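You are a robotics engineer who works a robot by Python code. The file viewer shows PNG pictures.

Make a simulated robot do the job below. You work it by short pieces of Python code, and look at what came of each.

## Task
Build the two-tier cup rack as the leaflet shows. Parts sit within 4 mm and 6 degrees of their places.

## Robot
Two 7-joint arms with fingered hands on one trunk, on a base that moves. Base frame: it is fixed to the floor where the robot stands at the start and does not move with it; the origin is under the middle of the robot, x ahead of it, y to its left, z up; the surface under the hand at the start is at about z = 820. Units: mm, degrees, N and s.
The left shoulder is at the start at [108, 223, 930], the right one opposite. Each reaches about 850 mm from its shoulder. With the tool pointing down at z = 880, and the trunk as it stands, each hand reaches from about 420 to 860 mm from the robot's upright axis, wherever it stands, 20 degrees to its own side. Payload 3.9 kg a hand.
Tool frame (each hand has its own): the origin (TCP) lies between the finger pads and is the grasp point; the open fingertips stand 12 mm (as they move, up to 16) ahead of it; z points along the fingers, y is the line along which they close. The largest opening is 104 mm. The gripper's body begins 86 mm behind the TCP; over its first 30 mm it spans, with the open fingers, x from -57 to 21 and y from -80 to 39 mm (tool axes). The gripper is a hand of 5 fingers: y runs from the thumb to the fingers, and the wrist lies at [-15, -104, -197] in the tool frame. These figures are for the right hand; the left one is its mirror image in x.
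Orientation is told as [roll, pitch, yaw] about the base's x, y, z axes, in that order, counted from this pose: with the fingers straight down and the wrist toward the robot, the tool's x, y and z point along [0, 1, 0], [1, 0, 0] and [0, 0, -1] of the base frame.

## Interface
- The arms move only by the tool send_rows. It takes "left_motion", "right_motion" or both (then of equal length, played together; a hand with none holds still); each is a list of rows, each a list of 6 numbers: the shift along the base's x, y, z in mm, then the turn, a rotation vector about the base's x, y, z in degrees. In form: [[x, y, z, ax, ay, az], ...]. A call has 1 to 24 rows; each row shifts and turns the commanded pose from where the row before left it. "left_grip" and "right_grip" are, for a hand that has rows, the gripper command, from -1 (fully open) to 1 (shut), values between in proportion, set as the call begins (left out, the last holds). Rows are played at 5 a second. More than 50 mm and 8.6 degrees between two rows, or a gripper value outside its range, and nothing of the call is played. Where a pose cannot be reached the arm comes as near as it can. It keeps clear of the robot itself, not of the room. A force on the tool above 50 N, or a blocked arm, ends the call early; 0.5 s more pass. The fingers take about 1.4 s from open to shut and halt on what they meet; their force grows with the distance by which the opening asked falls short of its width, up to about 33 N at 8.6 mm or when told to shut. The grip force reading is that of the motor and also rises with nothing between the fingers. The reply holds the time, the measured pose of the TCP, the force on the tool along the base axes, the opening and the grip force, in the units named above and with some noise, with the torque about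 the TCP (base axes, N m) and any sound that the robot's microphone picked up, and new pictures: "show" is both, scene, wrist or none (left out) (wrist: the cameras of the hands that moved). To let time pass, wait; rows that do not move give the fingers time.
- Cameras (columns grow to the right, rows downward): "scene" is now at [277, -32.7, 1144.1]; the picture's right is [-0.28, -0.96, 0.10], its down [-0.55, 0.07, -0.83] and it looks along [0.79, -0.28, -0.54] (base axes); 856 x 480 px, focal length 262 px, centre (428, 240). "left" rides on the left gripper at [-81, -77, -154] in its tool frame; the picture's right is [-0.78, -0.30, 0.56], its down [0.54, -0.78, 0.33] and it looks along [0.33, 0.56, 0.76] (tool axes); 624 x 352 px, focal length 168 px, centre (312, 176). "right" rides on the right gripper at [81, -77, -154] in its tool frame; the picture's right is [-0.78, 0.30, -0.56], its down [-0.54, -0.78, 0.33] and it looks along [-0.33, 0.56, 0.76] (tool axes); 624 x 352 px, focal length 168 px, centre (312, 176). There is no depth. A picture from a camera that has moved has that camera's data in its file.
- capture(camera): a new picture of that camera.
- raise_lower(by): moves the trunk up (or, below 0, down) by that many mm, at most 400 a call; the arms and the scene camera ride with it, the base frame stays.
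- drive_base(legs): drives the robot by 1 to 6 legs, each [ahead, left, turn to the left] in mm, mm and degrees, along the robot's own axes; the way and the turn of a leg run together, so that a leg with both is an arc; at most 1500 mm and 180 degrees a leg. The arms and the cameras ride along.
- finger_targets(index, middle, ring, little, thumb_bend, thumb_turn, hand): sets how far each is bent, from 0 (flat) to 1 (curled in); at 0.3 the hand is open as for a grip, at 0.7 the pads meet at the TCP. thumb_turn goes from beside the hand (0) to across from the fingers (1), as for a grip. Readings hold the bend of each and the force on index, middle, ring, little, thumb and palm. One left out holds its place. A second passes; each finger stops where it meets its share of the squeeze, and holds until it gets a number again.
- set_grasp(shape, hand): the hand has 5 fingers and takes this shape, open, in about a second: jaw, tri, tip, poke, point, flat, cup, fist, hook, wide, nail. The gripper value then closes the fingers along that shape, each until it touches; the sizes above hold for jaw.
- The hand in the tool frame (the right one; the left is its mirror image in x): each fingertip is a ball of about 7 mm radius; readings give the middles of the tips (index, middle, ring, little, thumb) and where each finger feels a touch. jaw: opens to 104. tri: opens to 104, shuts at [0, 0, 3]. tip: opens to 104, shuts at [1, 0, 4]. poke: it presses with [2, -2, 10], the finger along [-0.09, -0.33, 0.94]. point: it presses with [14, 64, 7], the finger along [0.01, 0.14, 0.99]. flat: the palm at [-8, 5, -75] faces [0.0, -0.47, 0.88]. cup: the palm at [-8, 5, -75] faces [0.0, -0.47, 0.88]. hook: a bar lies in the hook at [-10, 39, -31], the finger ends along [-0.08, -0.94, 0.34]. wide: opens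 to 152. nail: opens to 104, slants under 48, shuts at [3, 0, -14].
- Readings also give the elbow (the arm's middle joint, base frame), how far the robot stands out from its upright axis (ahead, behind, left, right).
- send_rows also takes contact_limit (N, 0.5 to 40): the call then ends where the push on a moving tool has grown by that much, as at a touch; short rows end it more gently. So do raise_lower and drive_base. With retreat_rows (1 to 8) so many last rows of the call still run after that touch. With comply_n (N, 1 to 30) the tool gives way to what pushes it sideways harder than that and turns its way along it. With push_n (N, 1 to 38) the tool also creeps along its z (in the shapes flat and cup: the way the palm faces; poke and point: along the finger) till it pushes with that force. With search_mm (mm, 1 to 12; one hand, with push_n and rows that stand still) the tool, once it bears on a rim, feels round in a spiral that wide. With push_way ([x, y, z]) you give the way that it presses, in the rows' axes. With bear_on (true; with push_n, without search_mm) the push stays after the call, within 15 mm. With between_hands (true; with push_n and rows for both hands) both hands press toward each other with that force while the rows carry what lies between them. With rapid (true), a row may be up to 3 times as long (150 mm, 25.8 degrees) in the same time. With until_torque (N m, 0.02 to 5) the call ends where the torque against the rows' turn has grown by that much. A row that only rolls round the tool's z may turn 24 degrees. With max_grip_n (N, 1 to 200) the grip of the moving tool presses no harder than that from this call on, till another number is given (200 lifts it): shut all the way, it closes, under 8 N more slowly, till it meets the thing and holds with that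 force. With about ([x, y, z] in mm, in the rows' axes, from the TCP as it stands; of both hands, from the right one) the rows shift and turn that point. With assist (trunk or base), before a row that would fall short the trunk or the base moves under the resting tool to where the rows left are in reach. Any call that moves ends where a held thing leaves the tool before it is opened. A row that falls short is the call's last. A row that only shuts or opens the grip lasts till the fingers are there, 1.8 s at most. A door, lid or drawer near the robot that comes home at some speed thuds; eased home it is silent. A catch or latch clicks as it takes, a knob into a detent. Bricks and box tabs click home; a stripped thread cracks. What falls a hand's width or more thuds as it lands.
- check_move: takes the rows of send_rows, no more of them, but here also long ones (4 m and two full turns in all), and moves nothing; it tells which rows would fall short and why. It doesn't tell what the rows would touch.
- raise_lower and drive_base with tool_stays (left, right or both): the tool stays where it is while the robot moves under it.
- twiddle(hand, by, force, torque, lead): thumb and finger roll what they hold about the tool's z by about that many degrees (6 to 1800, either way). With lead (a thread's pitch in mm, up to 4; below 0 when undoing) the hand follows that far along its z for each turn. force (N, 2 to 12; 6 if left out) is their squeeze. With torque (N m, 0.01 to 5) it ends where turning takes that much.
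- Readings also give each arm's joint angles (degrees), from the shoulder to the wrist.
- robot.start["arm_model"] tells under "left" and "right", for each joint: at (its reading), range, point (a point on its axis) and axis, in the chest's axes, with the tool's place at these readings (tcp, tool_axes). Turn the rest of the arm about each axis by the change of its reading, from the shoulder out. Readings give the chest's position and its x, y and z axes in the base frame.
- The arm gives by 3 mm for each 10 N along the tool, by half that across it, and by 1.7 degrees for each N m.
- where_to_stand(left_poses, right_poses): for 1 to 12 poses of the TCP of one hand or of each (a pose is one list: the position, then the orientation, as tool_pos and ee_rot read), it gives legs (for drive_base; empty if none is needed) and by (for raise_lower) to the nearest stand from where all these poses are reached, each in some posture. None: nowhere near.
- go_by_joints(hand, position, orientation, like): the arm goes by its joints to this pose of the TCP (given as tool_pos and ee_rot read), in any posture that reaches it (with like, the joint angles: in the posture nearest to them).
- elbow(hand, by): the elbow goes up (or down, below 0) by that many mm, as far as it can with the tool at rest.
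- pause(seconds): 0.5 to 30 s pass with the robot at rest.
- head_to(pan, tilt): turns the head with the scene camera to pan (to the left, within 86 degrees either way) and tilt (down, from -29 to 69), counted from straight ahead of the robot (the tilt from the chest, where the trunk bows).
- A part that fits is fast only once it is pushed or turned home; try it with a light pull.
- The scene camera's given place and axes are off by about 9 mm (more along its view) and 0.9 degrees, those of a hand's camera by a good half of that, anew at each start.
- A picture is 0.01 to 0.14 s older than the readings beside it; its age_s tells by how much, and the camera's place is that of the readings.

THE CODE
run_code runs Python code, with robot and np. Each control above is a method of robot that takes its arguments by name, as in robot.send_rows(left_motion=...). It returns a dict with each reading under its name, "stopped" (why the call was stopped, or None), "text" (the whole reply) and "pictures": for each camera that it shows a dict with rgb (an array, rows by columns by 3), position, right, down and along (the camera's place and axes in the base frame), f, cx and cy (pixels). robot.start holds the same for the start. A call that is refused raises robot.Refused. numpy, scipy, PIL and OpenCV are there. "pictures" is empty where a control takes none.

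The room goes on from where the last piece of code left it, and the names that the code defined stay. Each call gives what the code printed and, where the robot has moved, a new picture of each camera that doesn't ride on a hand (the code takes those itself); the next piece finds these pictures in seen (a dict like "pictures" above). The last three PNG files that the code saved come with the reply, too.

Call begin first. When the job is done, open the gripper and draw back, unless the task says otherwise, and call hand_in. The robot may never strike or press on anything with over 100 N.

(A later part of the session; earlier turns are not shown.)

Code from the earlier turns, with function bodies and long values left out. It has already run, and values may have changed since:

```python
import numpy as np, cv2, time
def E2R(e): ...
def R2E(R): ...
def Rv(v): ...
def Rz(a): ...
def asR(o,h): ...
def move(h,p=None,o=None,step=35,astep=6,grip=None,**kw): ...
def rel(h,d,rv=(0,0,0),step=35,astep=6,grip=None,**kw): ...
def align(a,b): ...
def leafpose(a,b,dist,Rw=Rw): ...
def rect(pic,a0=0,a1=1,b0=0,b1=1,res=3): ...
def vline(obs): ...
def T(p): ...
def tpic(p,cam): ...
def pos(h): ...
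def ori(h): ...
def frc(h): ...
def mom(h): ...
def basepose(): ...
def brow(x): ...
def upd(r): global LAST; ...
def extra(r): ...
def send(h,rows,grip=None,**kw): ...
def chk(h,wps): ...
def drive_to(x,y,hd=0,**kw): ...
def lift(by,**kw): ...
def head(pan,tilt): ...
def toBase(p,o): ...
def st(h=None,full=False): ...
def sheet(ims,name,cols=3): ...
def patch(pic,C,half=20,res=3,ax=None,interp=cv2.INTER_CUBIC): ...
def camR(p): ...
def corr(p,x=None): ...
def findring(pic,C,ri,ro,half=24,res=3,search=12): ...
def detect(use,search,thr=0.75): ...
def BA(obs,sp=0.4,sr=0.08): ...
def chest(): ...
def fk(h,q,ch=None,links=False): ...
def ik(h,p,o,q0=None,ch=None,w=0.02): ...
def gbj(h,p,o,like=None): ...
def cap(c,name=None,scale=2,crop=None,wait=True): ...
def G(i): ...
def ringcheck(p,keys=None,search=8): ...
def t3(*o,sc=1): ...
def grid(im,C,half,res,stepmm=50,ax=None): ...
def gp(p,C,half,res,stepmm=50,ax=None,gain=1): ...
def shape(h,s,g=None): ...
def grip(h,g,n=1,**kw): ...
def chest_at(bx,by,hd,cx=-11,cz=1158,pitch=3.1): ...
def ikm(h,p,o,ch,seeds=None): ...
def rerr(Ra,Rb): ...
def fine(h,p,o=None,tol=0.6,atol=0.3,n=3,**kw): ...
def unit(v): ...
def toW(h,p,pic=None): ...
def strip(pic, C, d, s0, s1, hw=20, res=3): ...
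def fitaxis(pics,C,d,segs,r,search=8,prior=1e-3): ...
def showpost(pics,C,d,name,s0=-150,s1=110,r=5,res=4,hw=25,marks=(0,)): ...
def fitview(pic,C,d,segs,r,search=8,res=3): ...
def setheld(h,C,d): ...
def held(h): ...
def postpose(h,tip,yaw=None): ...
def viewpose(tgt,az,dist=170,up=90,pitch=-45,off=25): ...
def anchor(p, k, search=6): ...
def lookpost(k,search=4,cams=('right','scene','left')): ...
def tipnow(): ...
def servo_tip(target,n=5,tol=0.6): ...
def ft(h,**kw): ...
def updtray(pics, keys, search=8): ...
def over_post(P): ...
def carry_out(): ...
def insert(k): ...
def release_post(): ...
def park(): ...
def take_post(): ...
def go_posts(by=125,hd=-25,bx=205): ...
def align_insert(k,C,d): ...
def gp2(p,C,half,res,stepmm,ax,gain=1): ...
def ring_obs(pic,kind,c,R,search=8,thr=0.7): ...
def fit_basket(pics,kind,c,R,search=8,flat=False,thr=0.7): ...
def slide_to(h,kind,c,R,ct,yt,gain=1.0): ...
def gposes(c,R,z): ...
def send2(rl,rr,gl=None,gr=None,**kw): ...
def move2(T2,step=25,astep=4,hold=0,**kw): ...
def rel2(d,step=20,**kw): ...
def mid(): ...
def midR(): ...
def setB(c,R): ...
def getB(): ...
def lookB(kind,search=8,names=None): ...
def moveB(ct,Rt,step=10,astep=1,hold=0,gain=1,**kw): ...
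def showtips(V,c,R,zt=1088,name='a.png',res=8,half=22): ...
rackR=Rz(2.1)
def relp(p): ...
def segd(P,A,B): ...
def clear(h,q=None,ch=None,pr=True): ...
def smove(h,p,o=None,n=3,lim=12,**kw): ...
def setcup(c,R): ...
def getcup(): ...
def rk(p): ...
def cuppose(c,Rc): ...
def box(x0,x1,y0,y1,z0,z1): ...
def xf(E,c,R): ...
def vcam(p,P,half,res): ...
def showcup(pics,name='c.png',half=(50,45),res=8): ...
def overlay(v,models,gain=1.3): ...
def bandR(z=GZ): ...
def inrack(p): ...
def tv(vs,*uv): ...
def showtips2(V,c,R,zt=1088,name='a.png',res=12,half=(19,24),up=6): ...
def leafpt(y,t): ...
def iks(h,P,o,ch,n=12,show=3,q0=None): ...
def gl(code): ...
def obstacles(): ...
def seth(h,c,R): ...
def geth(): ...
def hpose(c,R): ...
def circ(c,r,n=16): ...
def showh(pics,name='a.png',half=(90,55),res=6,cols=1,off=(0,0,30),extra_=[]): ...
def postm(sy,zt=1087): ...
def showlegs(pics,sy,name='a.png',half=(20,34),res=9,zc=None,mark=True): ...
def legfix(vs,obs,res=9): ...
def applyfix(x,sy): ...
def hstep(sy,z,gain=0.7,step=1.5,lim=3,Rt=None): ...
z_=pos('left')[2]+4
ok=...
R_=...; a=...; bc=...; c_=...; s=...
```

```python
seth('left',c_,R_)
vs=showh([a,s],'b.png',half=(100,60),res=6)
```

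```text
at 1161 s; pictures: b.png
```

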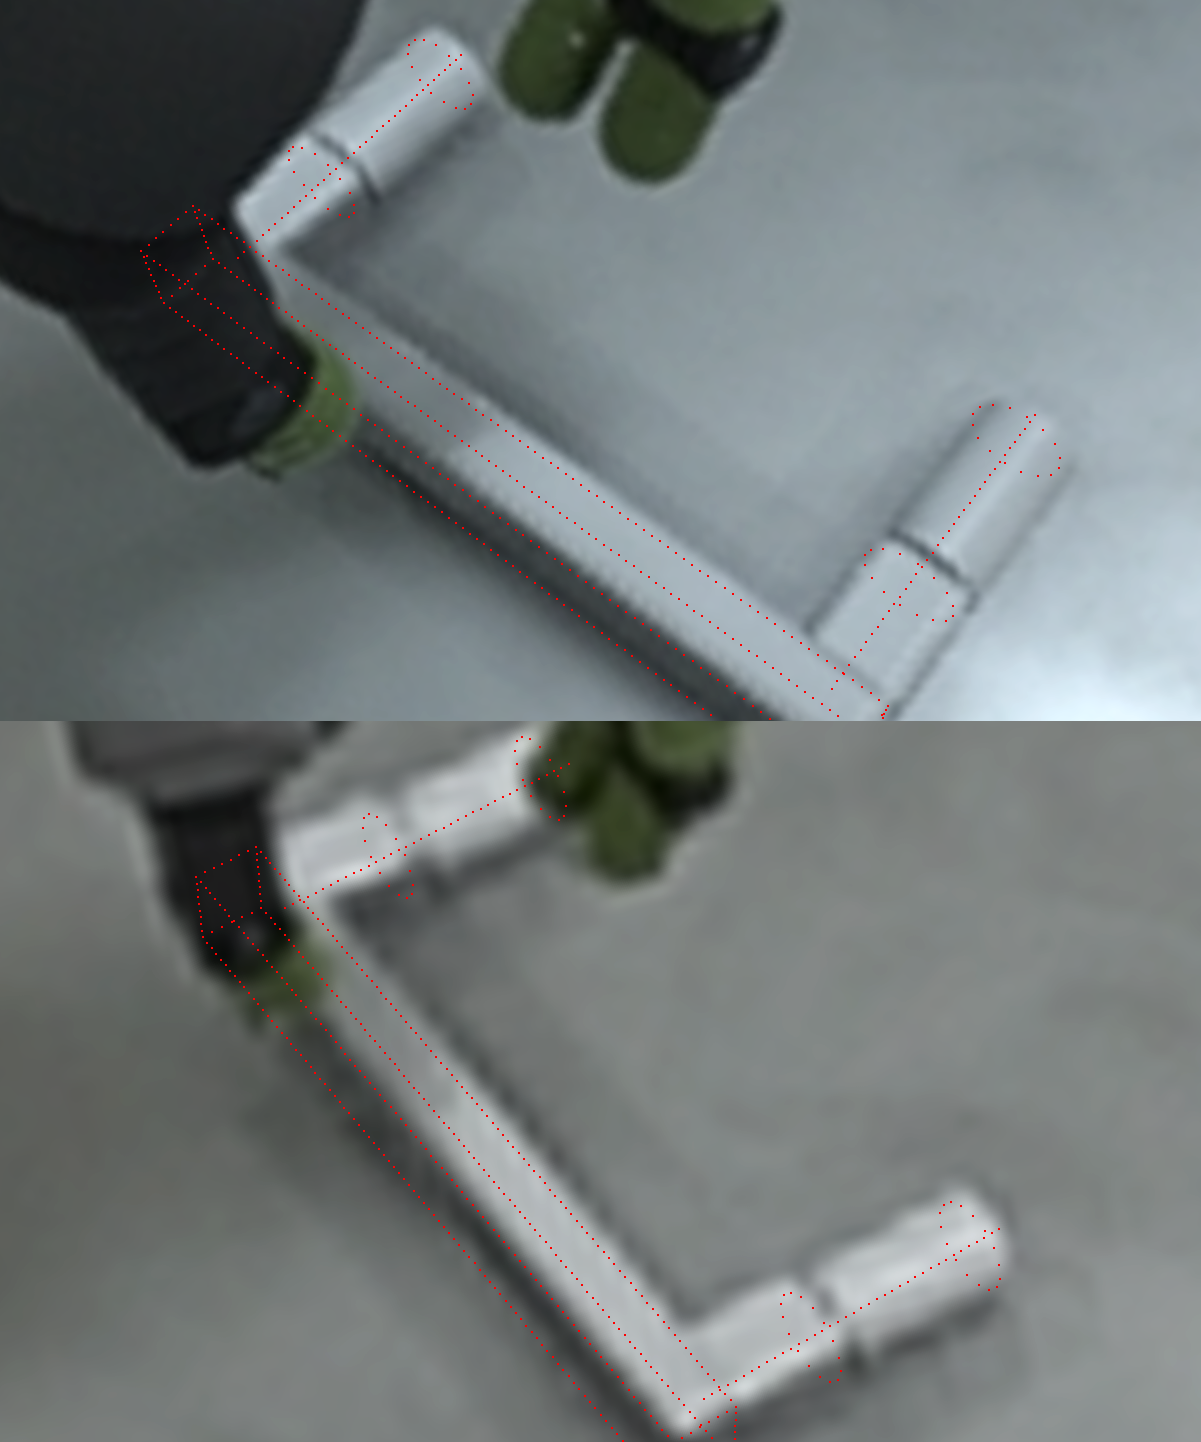

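```python
hy=-59.3;hc=np.r_[bc[:2]+2.5*np.array([.5,-.87]),829.5]
grip('left',0.35)
fine('left',[hc[0],hc[1],858],[0,0,hy],n=2)
r=rel('left',[0,0,-29],step=2.5,contact_limit=2.5);st('left',True)
rel('left',[(hc[0]-pos('left')[0])*.5,(hc[1]-pos('left')[1])*.5,1.3])
grip('left',1,6,max_grip_n=20);st('left',True)
seth('left',hc+Rz(hy)@[59,0,0],E2R([0,0,hy])@np.array([[1,0,0],[0,0,-1],[0,1,0.]]))
rel('left',[0,0,20],step=5)
a=cap('left');s=cap('scene',wait=False);showh([a,s],half=(100,60));st('left',True)
RL=rackR@Rz(180)
cT,RT=hpose(rk([0,142.3,1057]),RL);print(cT,RT.round(2),np.linalg.norm(rerr(ori('left'),RT)))
```

```text
>> stopped in row 12 (left hand): the force on the tool changed by as much as was asked; the commanded pose now lies on the row's line, as far along as the tool got
STOP stopped in row 12 (left hand): the force on the tool changed by as much as was asked; the commanded pose now lies on the row's line, as far along as the tool got
left pos [617.3  10.8 832. ] rot [ -0.1  -0.2 -59.1] F [-0.  -0.9  0.4] M [-0.02, 0.0, -0.03] w 35.4 gf 0.0 ff [0.1, 0.1, 0.1, 0.0, 0.4, 0.1] J [ 57.  18. -71.  66.  70. -48. -19.] elb [ 348.  310. 1078.]
   tips [[-8.2, 23.1, 3.3], [8.5, 24.1, 3.0], [24.4, -7.0, -55.5], [35.9, -7.8, -61.3], [-1.3, -24.8, 2.4]] bend [0.58, 0.57, 0.95, 0.96, 0.56, 1.0] [('left_touch', [None, None, None, None, [-3.9, -28.5, 12.3]])]
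left pos [617.2  11.7 833.6] rot [ -0.1  -0.2 -59.1] F [0.1 0.3 0.3] M [-0.03, -0.0, 0.01] w 9.4 gf 20.2 ff [10.2, 8.7, 0.0, 0.1, 18.9, 0.1] J [ 57.  18. -71.  66.  70. -48. -19.] elb [ 350.  311. 1075.]
   tips [[-10.0, 10.0, 3.9], [10.6, 11.6, 3.2], [24.7, -6.9, -63.9], [35.3, -6.5, -67.9], [-0.4, -12.1, 2.3]] bend [0.68, 0.67, 1.0, 1.0, 0.66, 1.0] [('left_touch', [[-8.7, 4.4, 4.2], [9.7, 7.3, 3.0], None, None, [0.4, -8.0, 3.2]])]
left pos [618.1   9.8 853.3] rot [ -0.1  -0.2 -59.1] F [ 0.6  0.4 -0.7] M [0.0, -0.01, 0.01] w 9.3 gf 19.8 ff [10.4, 8.0, 0.1, 0.1, 18.6, 0.0] J [ 58.  19. -71.  69.  70. -50. -17.] elb [ 354.  314. 1083.]
   tips [[-9.3, 10.4, 3.9], [10.6, 11.6, 3.2], [25.3, -5.9, -65.2], [36.6, -6.5, -69.7], [-0.4, -12.1, 2.3]] bend [0.67, 0.67, 1.0, 1.0, 0.66, 1.0] [('left_touch', [[-8.0, 5.3, 3.8], [10.6, 7.7, 3.0], None, None, [0.4, -7.3, 3.2]])]
[ 774.9 -217.3 1117.3] [[-1. -0.  0.]
 [-0.  0. -1.]
 [ 0. -1. -0.]] 159.88287386677013
at 1172 s; pictures: scene, a.png
```

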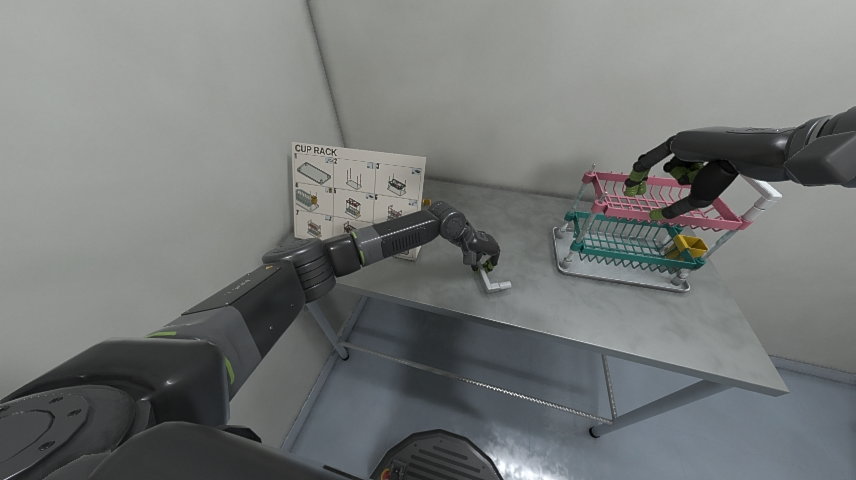

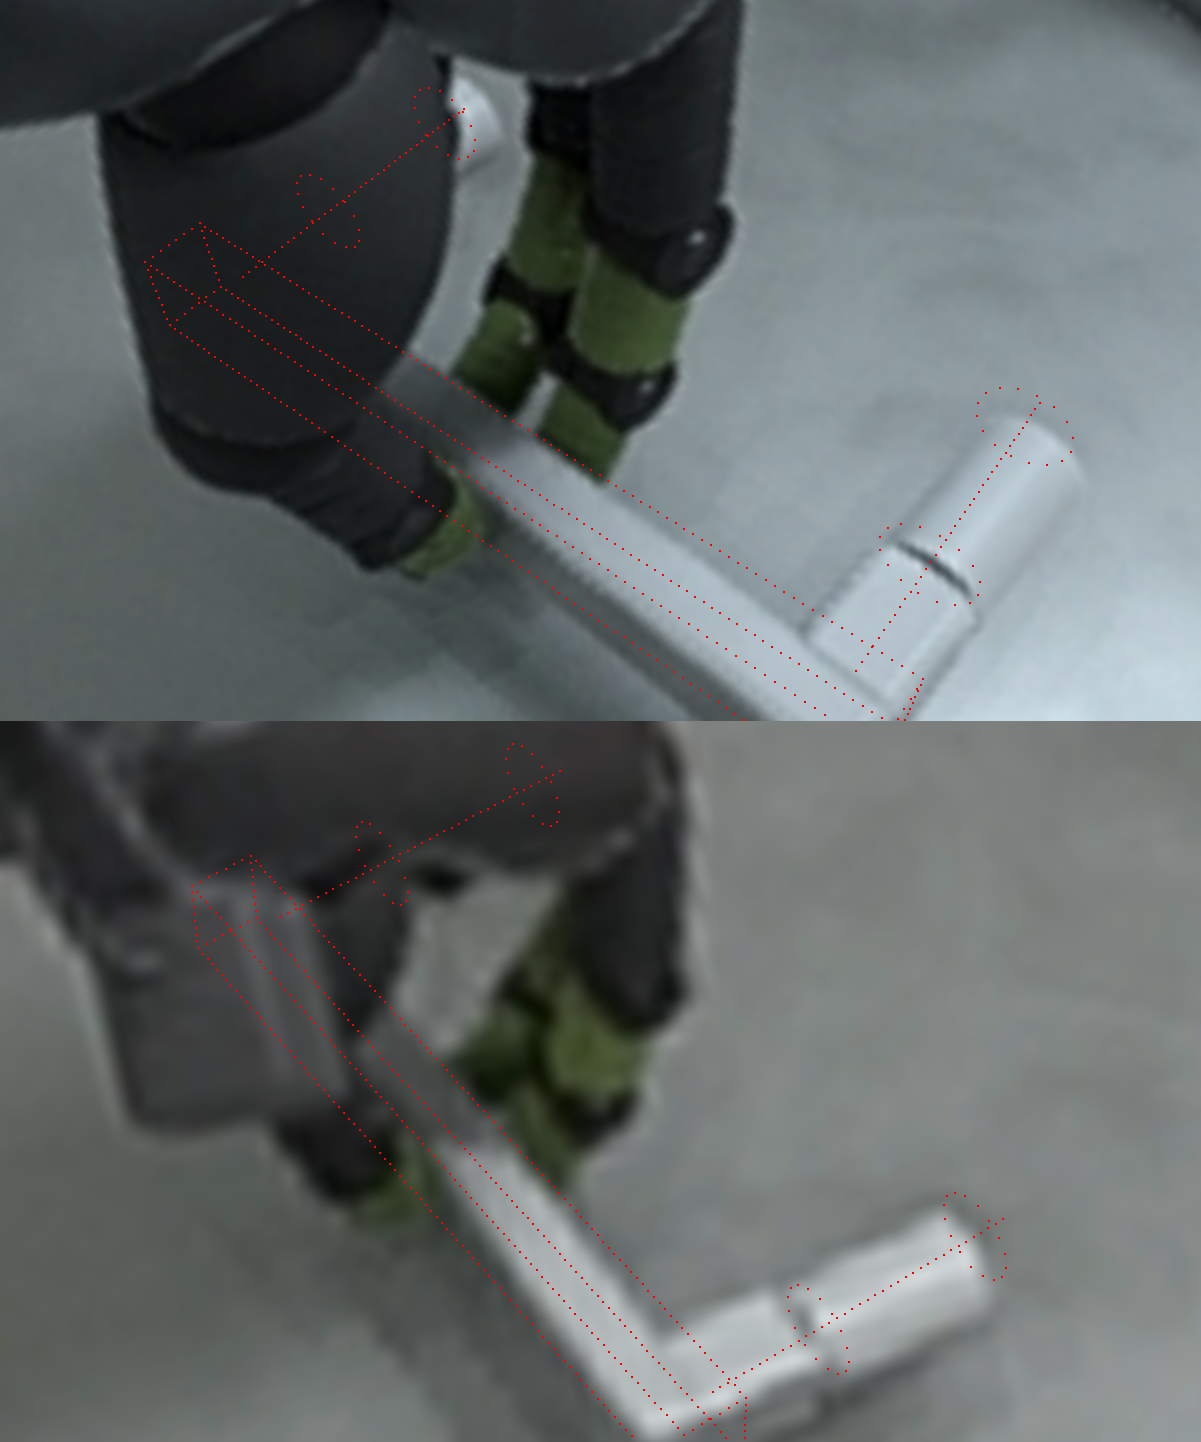

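```python
c_,R_=geth();b_=c_+R_@[0,0,59];R_=Rz(-3.5)@R_;seth('left',b_-R_@[0,0,59]+Rz(hy)@[-0.8,0,0],R_)
cT,RT=hpose(rk([0,142.3,1057]),RL)
Ra=E2R([0,0,-5]);Rm=Rv(rerr(Ra,RT)*0.5)@Ra
wp=[([560,10,980],Ra),([570,90,1080],Rm),([600,140,1180],RT)]
chk('left',wp)
ok=all(smove('left',p_,o_,3,lim=40,astep=4) for p_,o_ in wp)
st(None,True);clear('left')
a=cap('left');s=cap('scene',wait=False);showh([a,s],half=(100,70),res=5)
```

```text
every row is in reach
ok [561.7  11.4 980.8] ('leaf', 'hand', 219)
ok [ 570.2   90.1 1079.7] ('leaf', 'hand', 159)
ok [ 599.4  140.5 1178.5] ('leaf', 'cam', 168)
left pos [ 599.4  140.5 1178.5] rot [ 82.9  86.5 174.9] F [-0.2  0.   0.3] M [0.02, -0.0, -0.01] w 9.9 gf 19.9 ff [11.9, 8.0, 0.1, 0.0, 19.5, 0.1] J [  61.   33.  -25.   78.   99. -100.  132.] elb [ 336.  394. 1123.]
   tips [[-8.4, 9.3, 3.5], [8.8, 10.2, 1.3], [25.3, -5.9, -65.2], [36.6, -6.5, -69.7], [-0.6, -13.2, 1.7]] bend [0.68, 0.68, 1.0, 1.0, 0.65, 1.0] [('left_touch', [[-8.1, 6.4, 3.6], [9.4, 6.0, 2.0], None, None, [-1.4, -7.7, 1.2]])]
right pos [ 515.2 -191.  1201.4] rot [ -0.1 -14.9  30.1] F [ 0.1 -0.3  0.5] M [0.01, 0.01, 0.0] w 28.7 gf 0.1 ff [0.0, 0.0, 0.0, 0.0, 0.0, 0.0] J [ 67.  56. -35. 123.  73. -81.  26.] elb [ 266. -486. 1184.]
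   tips [[8.6, 20.7, 4.4], [-8.2, 21.1, 4.2], [-25.1, -6.4, -55.2], [-36.9, -7.4, -61.8], [0.5, -22.5, 2.5]] bend [0.59, 0.59, 0.95, 0.96, 0.59, 1.0] []
left clear [('posts', 'hand', 446), ('bands', 'hand', 463), ('leaf', 'cam', 168), ('wallL', 'fore', 201), ('wallB', 'cam', 383)]
at 1187 s; pictures: scene, a.png
```

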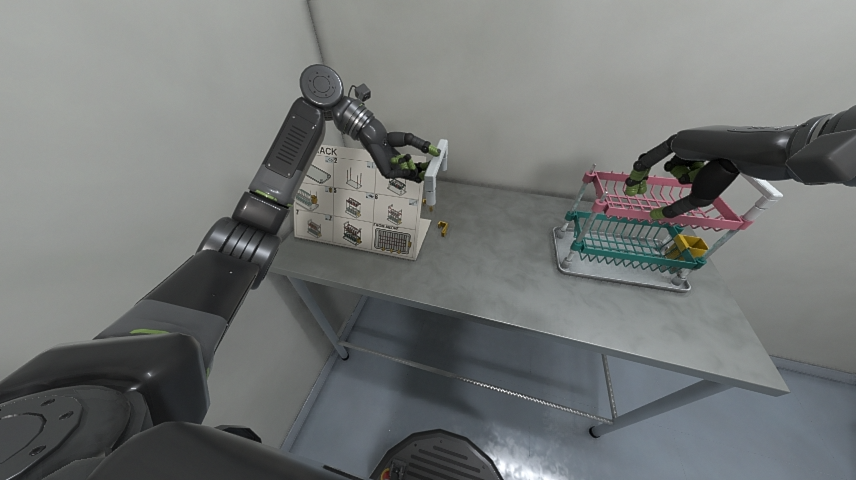

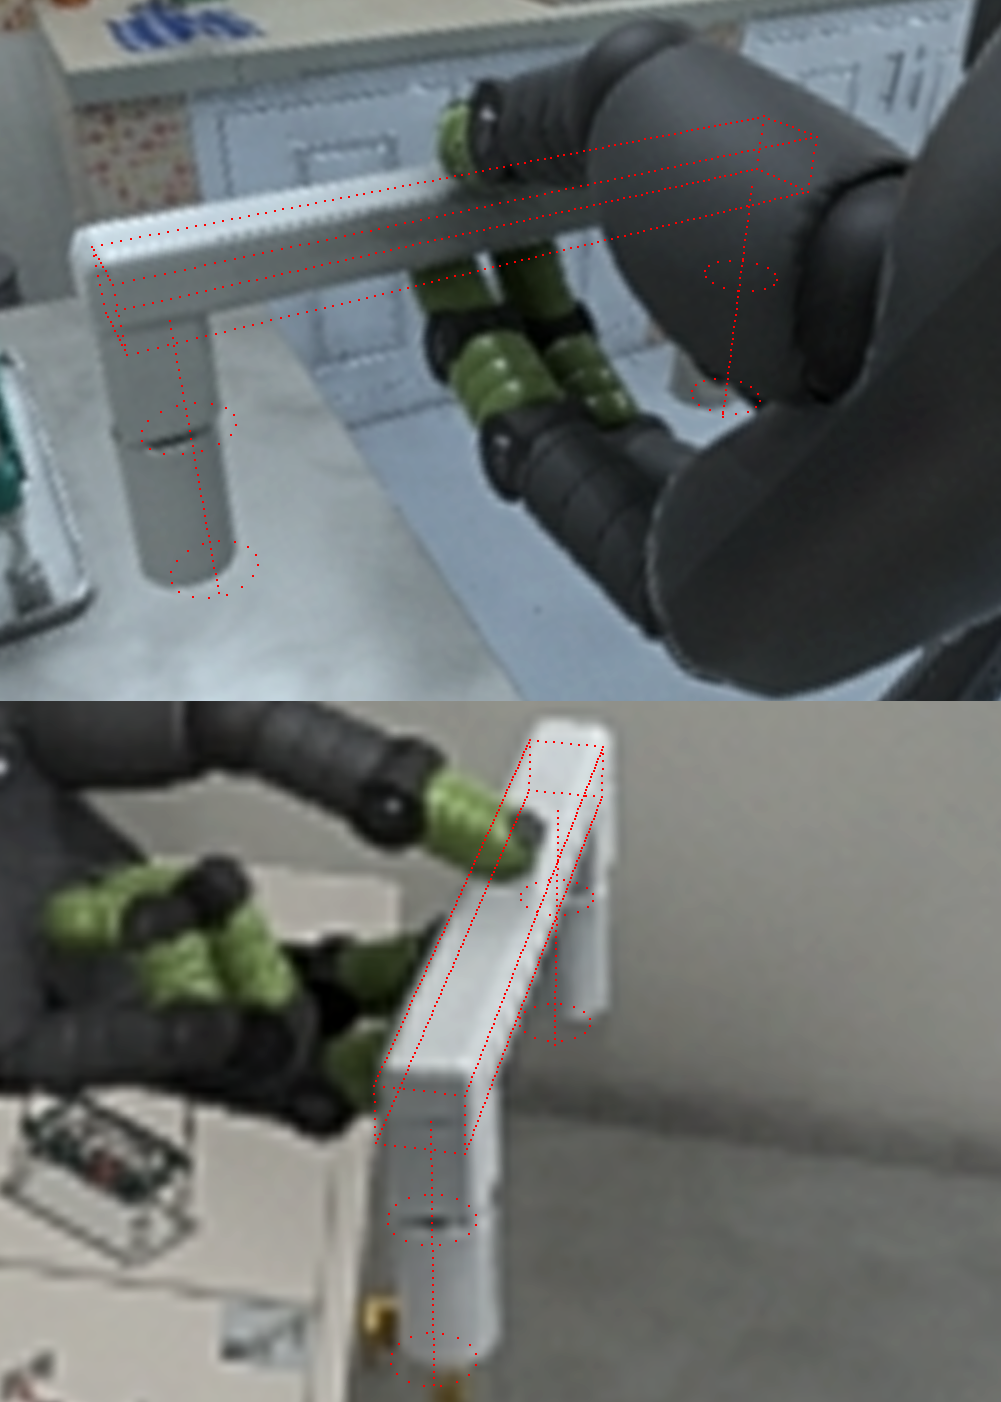

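```python
drive_to(70,-280,0);drive_to(194,-280,0);head(5,33)
clear('left');clear('right')
smove('right',[742,-392,1155],[0,-45,7],3)
ok=smove('left',*hpose(rk([0,142.3,1106]),RL),2)
st()
a=cap('right','r.png');b=cap('left',wait=False);s=cap('scene',wait=False);vs=showlegs([a,b,s],1,half=(20,38),res=9,zc=1104);print(inrack(geth()[0]),rerr(geth()[1],RL))
```

```text
base [  69.7 -272.9   -0.2]
base [ 194.  -280.3   -0.2]
left clear [('posts', 'hand', 158), ('bands', 'hand', 187), ('leaf', 'fore2', 194), ('wallL', 'fore', 487), ('wallB', 'cam', 258)]
right clear [('posts', 'hand', 189), ('bands', 'hand', 151), ('leaf', 'hand', 717), ('wallL', 'cam', 1095), ('wallB', 'hand', 433)]
ok [ 743.7 -390.6 1156.3] ('bands', 'hand', 97)
ok [ 773.1 -218.  1162.8] ('posts', 'hand', 98)
left pos [ 773.1 -218.  1162.8] rot [ 83.   86.4 175.4] F [ 0.7  0.1 -1. ] M [-0.01, -0.01, 0.0] w 9.1 gf 19.7 ff [11.5, 8.1, 0.0, 0.1, 19.4, 0.0] J [ 66.  22. -31.  66.  92. -95. 129.] elb [ 498.   54. 1132.]
right pos [ 744.4 -391.1 1155.3] rot [ -0.1 -44.8   7.2] F [ 0.5 -0.6  0.7] M [0.02, -0.0, 0.01] w 28.7 gf 0.2 ff [0.1, 0.0, 0.1, 0.2, 0.1, 0.0] J [ 52.  34. -48. 123.   1. -73.  55.] elb [ 428. -677. 1081.]
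[  -1.4  141.9 1103.8] [ 0.1  0.2 -0. ]
at 1199 s; pictures: scene, r.png, a.png
```

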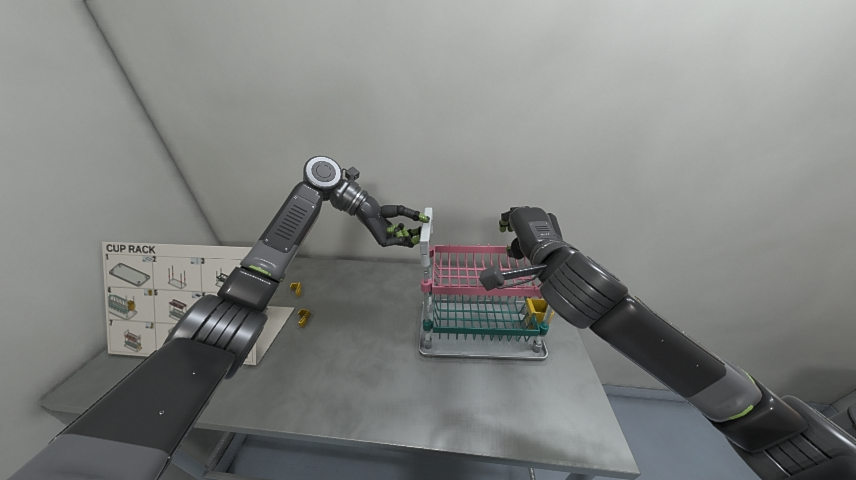

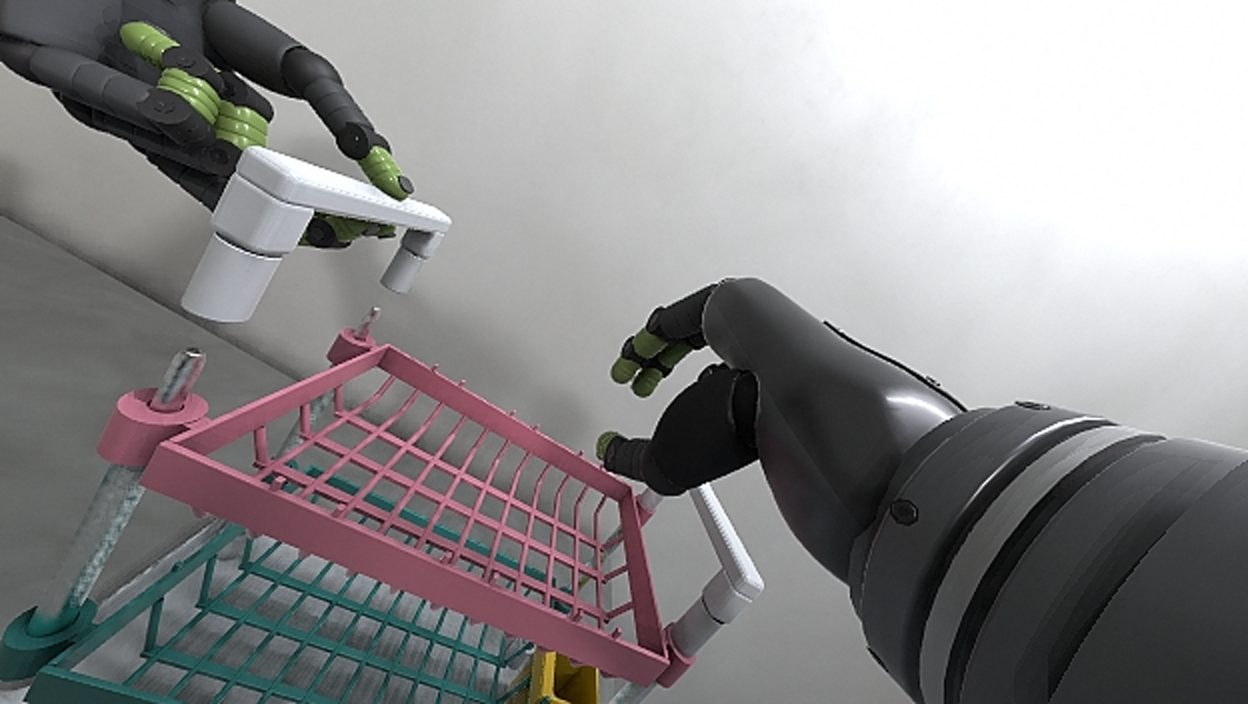

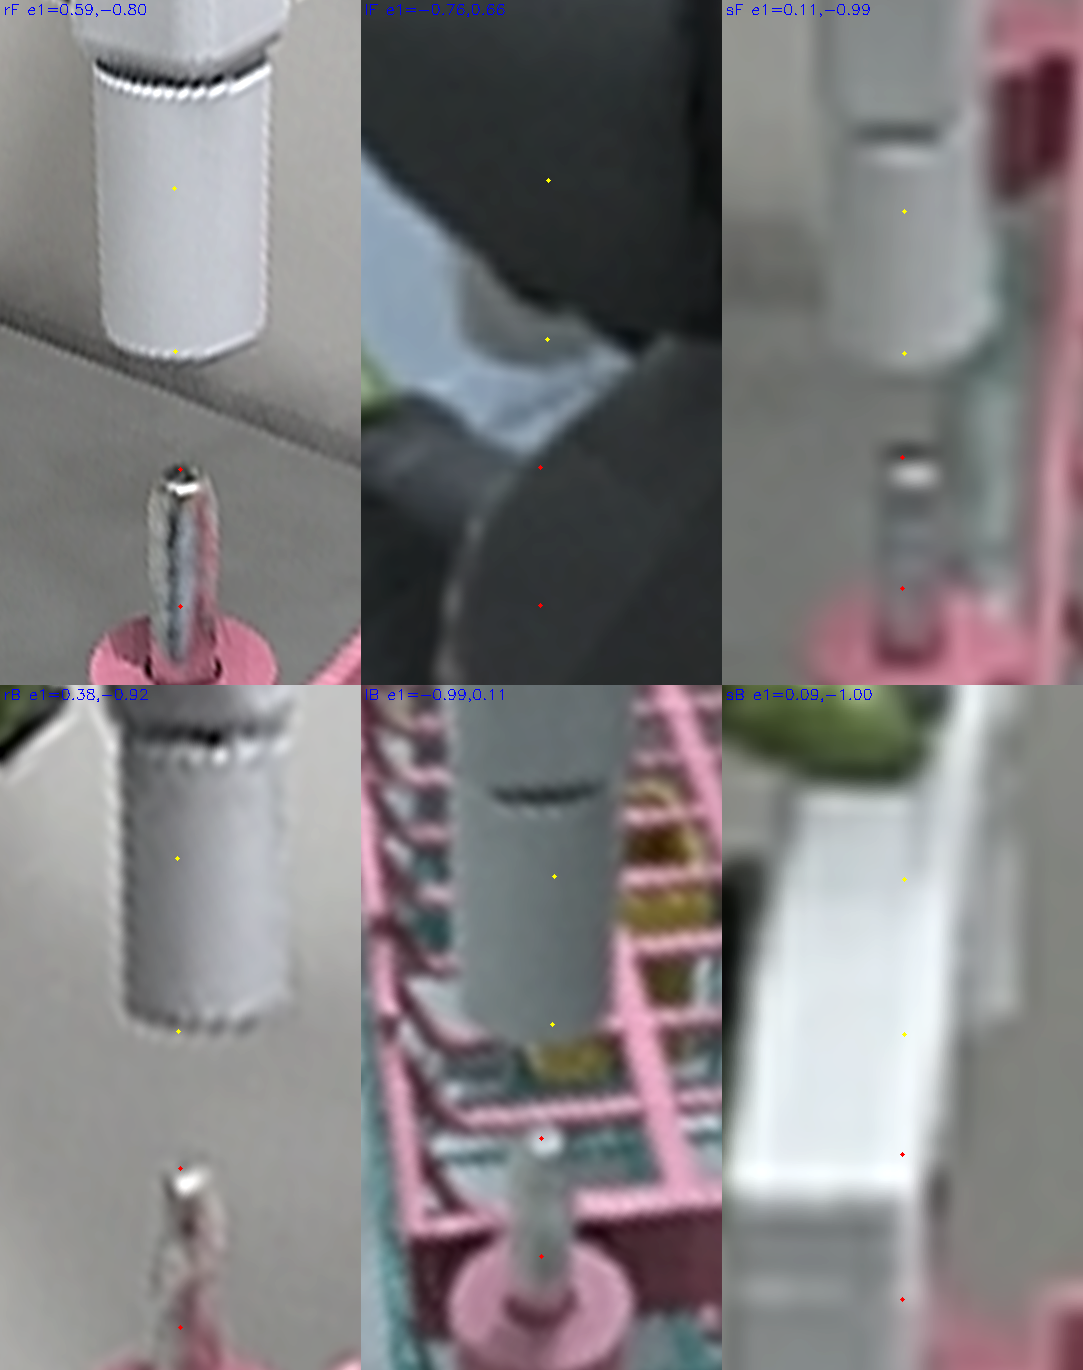

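```python
x=legfix(vs,{'rF':(185,183,1),'rB':(207,190,1),'lB':(536,541,1),'sF':(912,908,.3)},9);applyfix(x,1)
for z_ in [1096,1091,1089]: hstep(1,z_,gain=0.6,Rt=RL)
a=cap('right');b=cap('left',wait=False);s=cap('scene',wait=False);vs=showlegs([a,b,s],1,half=(18,26),res=11);print(inrack(geth()[0]),rerr(geth()[1],RL))
```

```text
needed [-0.3  1.   0.8] res [-0.  -0.  -0.   0.1]
[   1.1  139.9 1097.5] [0.3 0.  0.2] [ 0.9  0.2 -0.5] [-0.  0.  0.]
[  -0.   141.9 1092.7] [-0.2 -0.1  0.3] [ 0.9  0.9 -0.2] [ 0.  0. -0.]
[   0.5  140.1 1088.3] [-0.2 -0.2 -0.2] [ 0.9 -0.3 -0.8] [0. 0. 0.]
[   0.5  140.5 1088.4] [-0.2 -0.3 -0.3]
at 1204 s; pictures: scene, a.png
```

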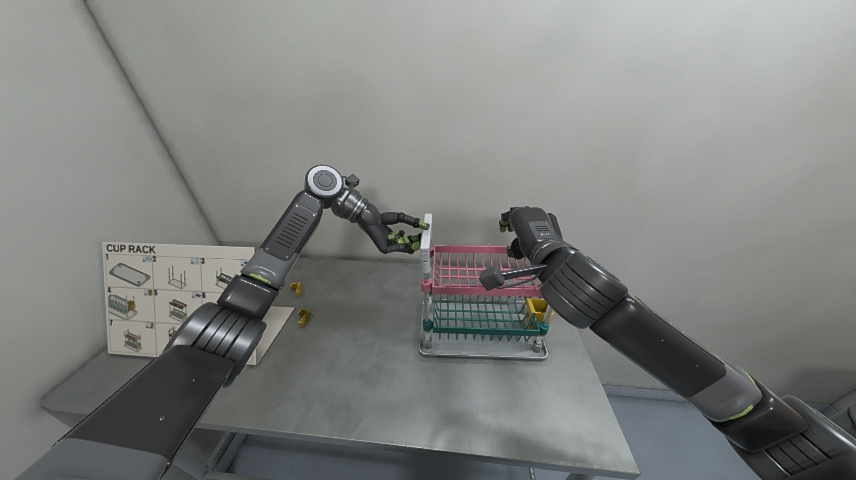

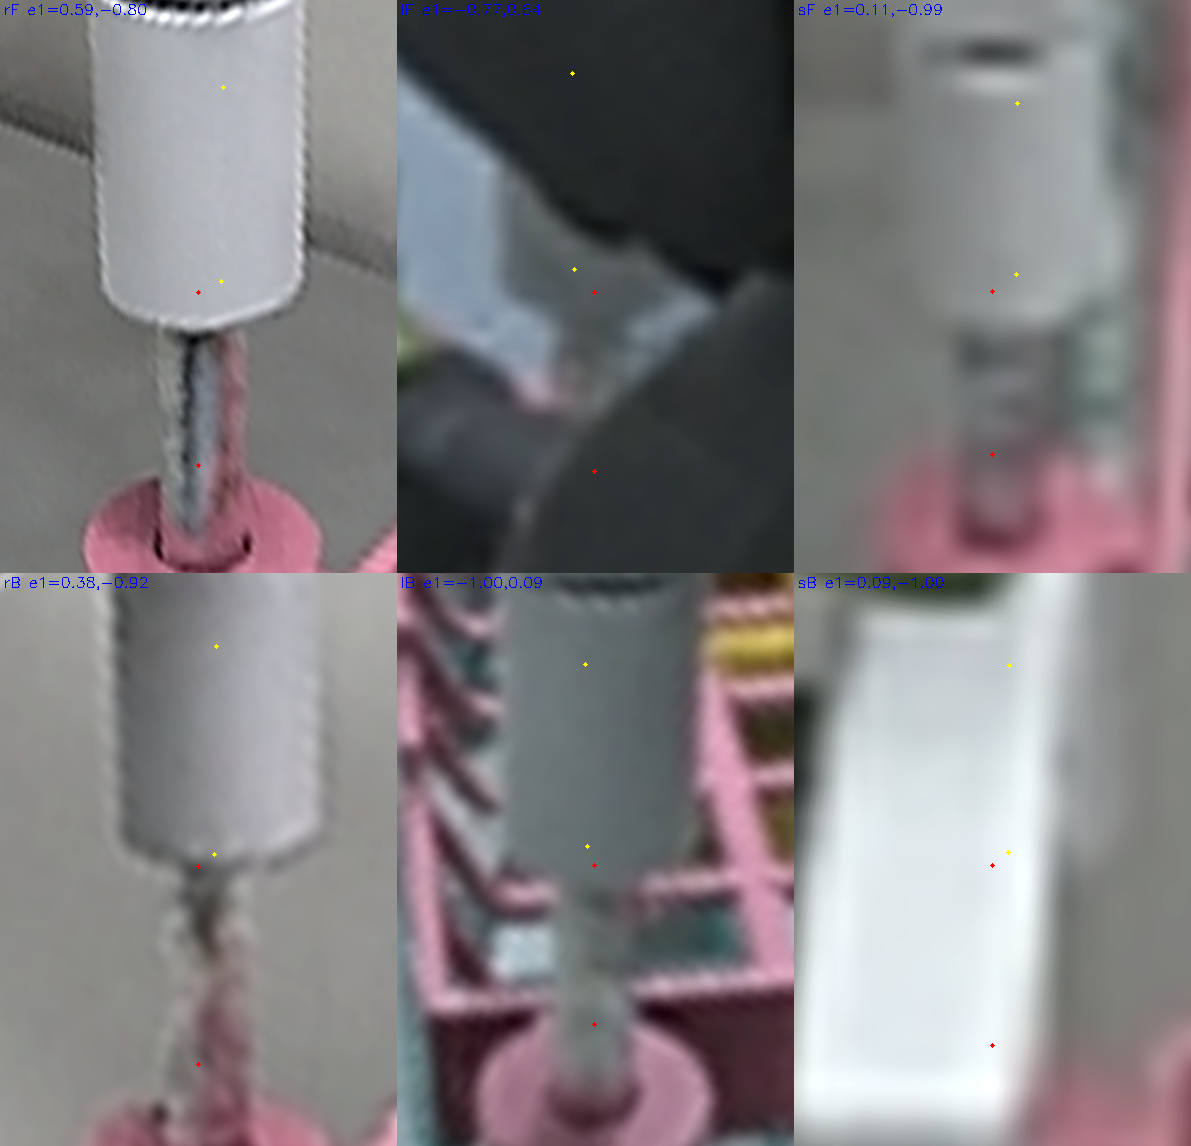

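```python
x=legfix(vs,{'rF':(202,202,1),'rB':(220,207,1),'lB':(598,595,1),'sF':(1008,1002,.3)},11);applyfix(x,1)
for z_ in [1085,1081,1075]:
    r=hstep(1,z_,gain=0.5,lim=2.5,Rt=RL)
    if r['stopped']: break
a=cap('right');b=cap('left',wait=False);s=cap('scene',wait=False);vs=showlegs([a,b,s],1,half=(18,30),res=10,zc=1078);st('left')
```

```text
needed [0.4 0.9 0.5] res [-0.  -0.  -0.   0.1]
[  -0.6  141.  1085.5] [ 0.3 -0.2  0.4] [ 0.2 -0.3 -0.3] [-0.  0. -0.]
[   0.5  143.3 1079.9] [-0.   0.1  0.3] [ 0.4  0.1 -0.1] [ 0.  0. -0.]
[   0.3  142.1 1075.2] [ 0.  -0.1  0.4] [ 0.2 -0.3  0.5] [-0.  0.  0.]
left pos [ 774.6 -217.9 1134.7] rot [  87.    86.2 -179.5] F [ 0.1 -0.3  0.4] M [-0.02, -0.01, -0.02] w 9.1 gf 20.1 ff [10.4, 8.5, 0.1, 0.0, 18.5, 0.1] J [ 63.  23. -30.  68.  91. -92. 128.] elb [ 485.   58. 1118.]
at 1208 s; pictures: scene, a.png
```

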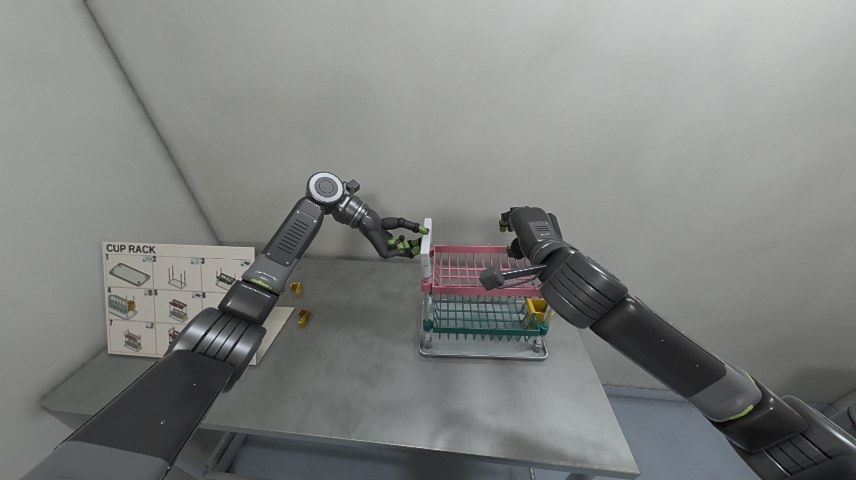

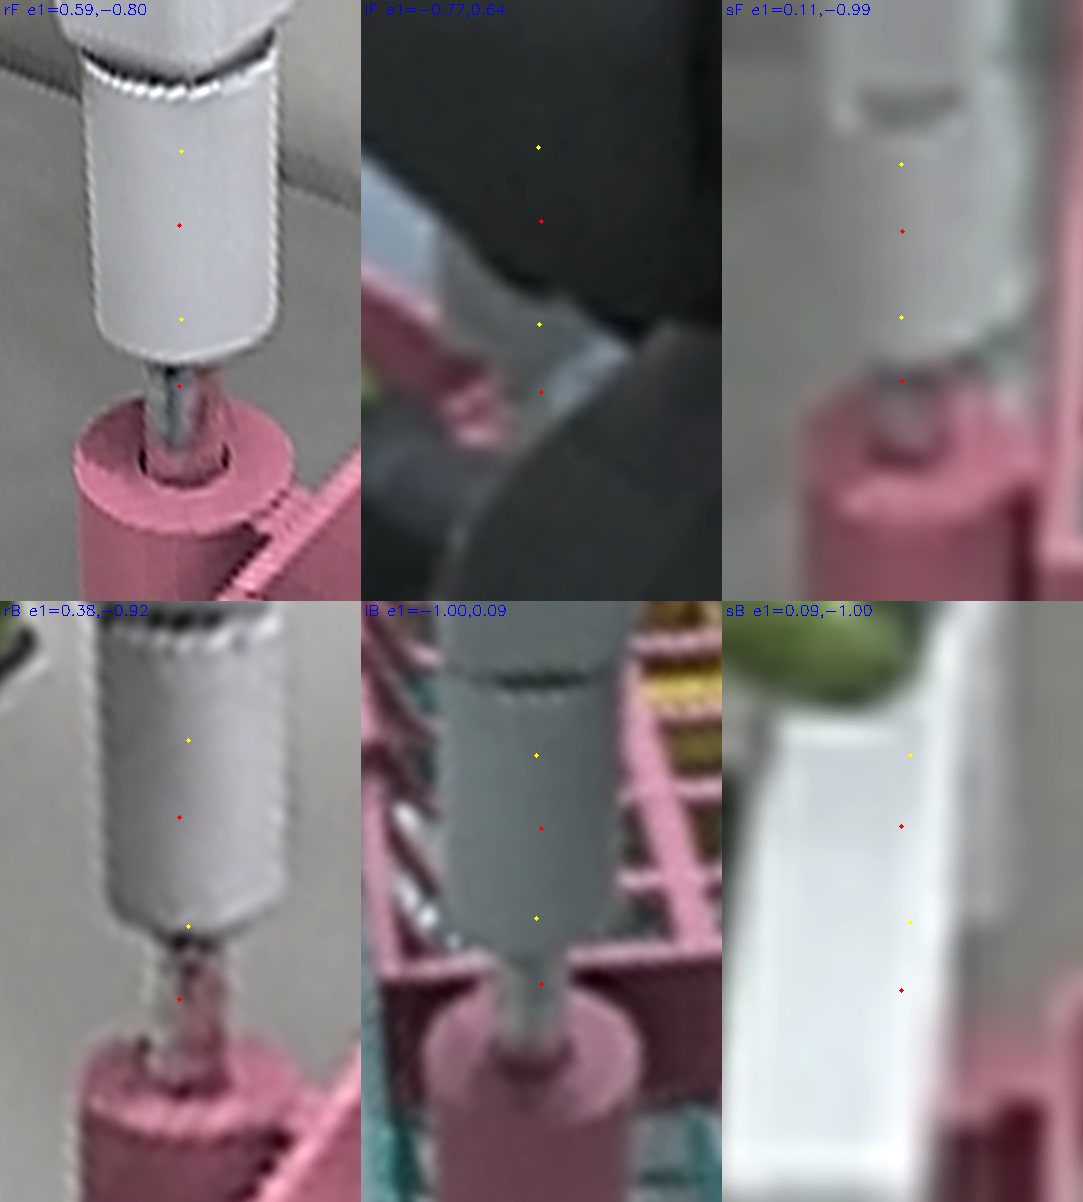

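```python
for z_ in [1067,1060,1050]:
    r=hstep(1,z_,gain=0.5,lim=4,Rt=RL)
    if r['stopped']: break
r=rel('left',[0,0,-9],step=1,contact_limit=10);print(inrack(geth()[0]),frc('left'))
a=cap('right');b=cap('left',wait=False);s=cap('scene',wait=False);vs=showlegs([a,b,s],1,half=(18,30),res=10,zc=1068,mark=False);st('left',True)
```

```text
[  -0.2  142.8 1066.9] [ 0.  -0.1 -0.2] [ 0.5  0.7 -0.8] [ 0. -0. -0.]
[  -1.1  141.4 1058.6] [ 0.  -0.2 -0.2] [ 0.2  0.8 -0.5] [ 0. -0. -0.]
  >> stopped in row 6 (left hand): the force on the tool changed by as much as was asked; the commanded pose now lies on the row's line, as far along as the tool got
STOP stopped in row 6 (left hand): the force on the tool changed by as much as was asked; the commanded pose now lies on the row's line, as far along as the tool got
[   0.2  141.1 1055.5] [ 0.  -0.1 -0.3] [-0.5 -0.2  1.1] [ 0.  0. -0.]
  >> stopped in row 9 (left hand): the force on the tool changed by as much as was asked; the commanded pose now lies on the row's line, as far along as the tool got
STOP stopped in row 9 (left hand): the force on the tool changed by as much as was asked; the commanded pose now lies on the row's line, as far along as the tool got
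[   0.2  140.7 1054. ] [ 0.3 -0.2  4.1]
left pos [ 773.7 -218.2 1113.8] rot [  87.9   86.4 -178.2] F [ 0.5 -0.8  4.3] M [-0.04, 0.02, -0.03] w 8.4 gf 19.4 ff [8.7, 7.1, 0.0, 0.0, 19.6, 0.0] J [ 60.  23. -30.  68.  90. -90. 126.] elb [ 480.   56. 1107.]
   tips [[-8.6, 8.6, 3.8], [8.4, 10.6, 2.9], [25.3, -5.9, -65.2], [36.6, -6.5, -69.7], [1.6, -13.1, 3.1]] bend [0.68, 0.68, 1.0, 1.0, 0.65, 1.0] [('left_touch', [[-6.5, 5.4, 4.3], [8.2, 6.0, 3.5], None, None, [0.1, -9.0, 2.9]])]
at 1216 s; pictures: scene, a.png
```

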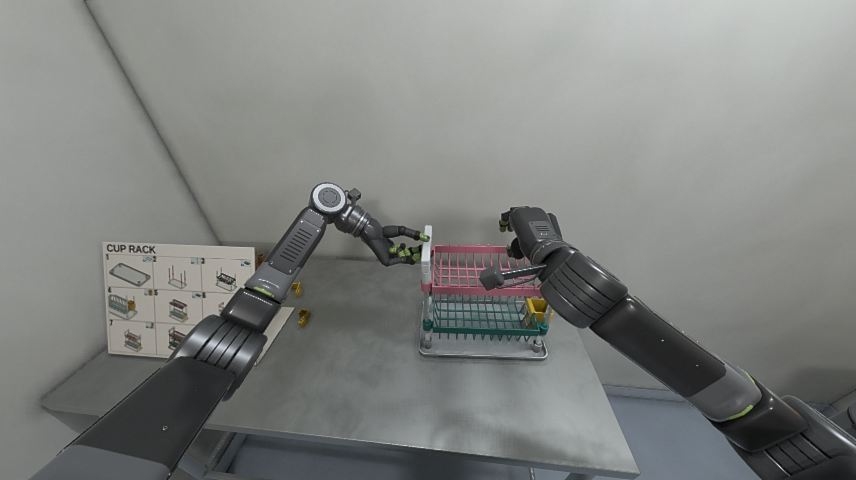

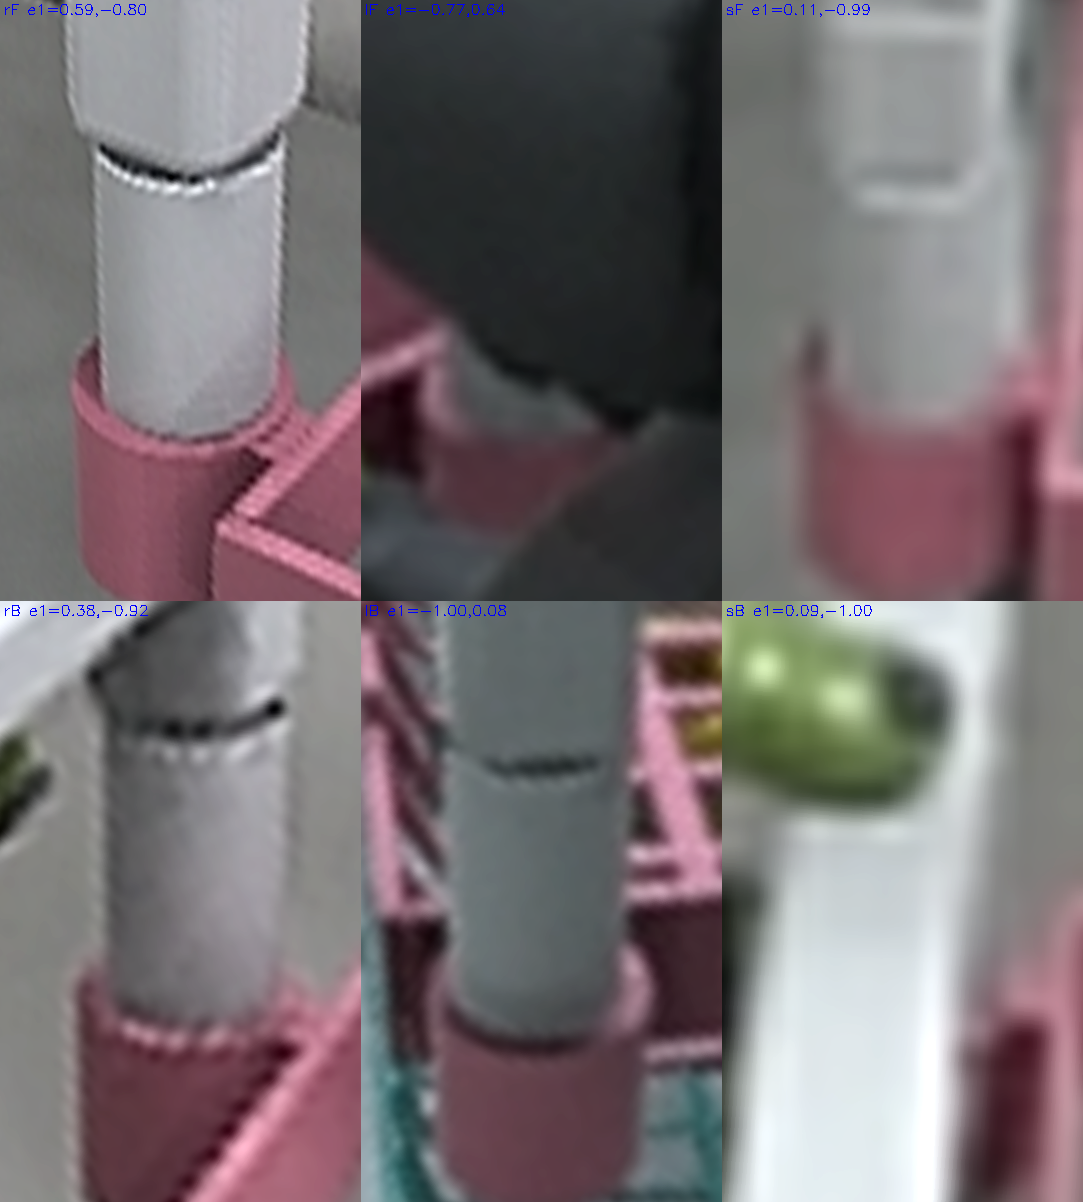

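```python
rel('left',[0,0,1.5]);grip('left',0.42,5);st('left',True)
r=rel('left',rackR@[0,50,2],step=6,contact_limit=2.5);st('left')
HND=[-1,1]
a=cap('right','r.png');b=cap('left',wait=False);s=cap('scene',wait=False);vs=showlegs([a,b,s],1,half=(18,40),res=8,zc=1088,mark=False)
```

```text
left pos [ 774.3 -218.2 1113. ] rot [  86.3   86.3 -179.8] F [-0.1 -0.1  0. ] M [-0.03, -0.03, -0.03] w 30.8 gf 0.1 ff [0.0, 0.0, 0.1, 0.0, 0.0, 0.1] J [ 60.  23. -30.  68.  90. -91. 126.] elb [ 482.   58. 1106.]
   tips [[-8.0, 22.4, 4.2], [8.9, 21.7, 4.1], [24.2, -6.4, -55.3], [36.3, -8.2, -62.8], [-0.5, -22.8, 3.3]] bend [0.59, 0.59, 0.95, 0.96, 0.58, 1.0] []
left pos [ 772.5 -167.5 1114.8] rot [  87.    86.3 -179.2] F [-0.1 -0.1 -0.2] M [0.01, -0.01, 0.0] w 30.8 gf 0.1 ff [0.0, 0.0, 0.0, 0.0, 0.1, 0.0] J [ 60.  27. -28.  66.  93. -94. 123.] elb [ 474.   80. 1108.]
at 1221 s; pictures: scene, r.png, a.png
```

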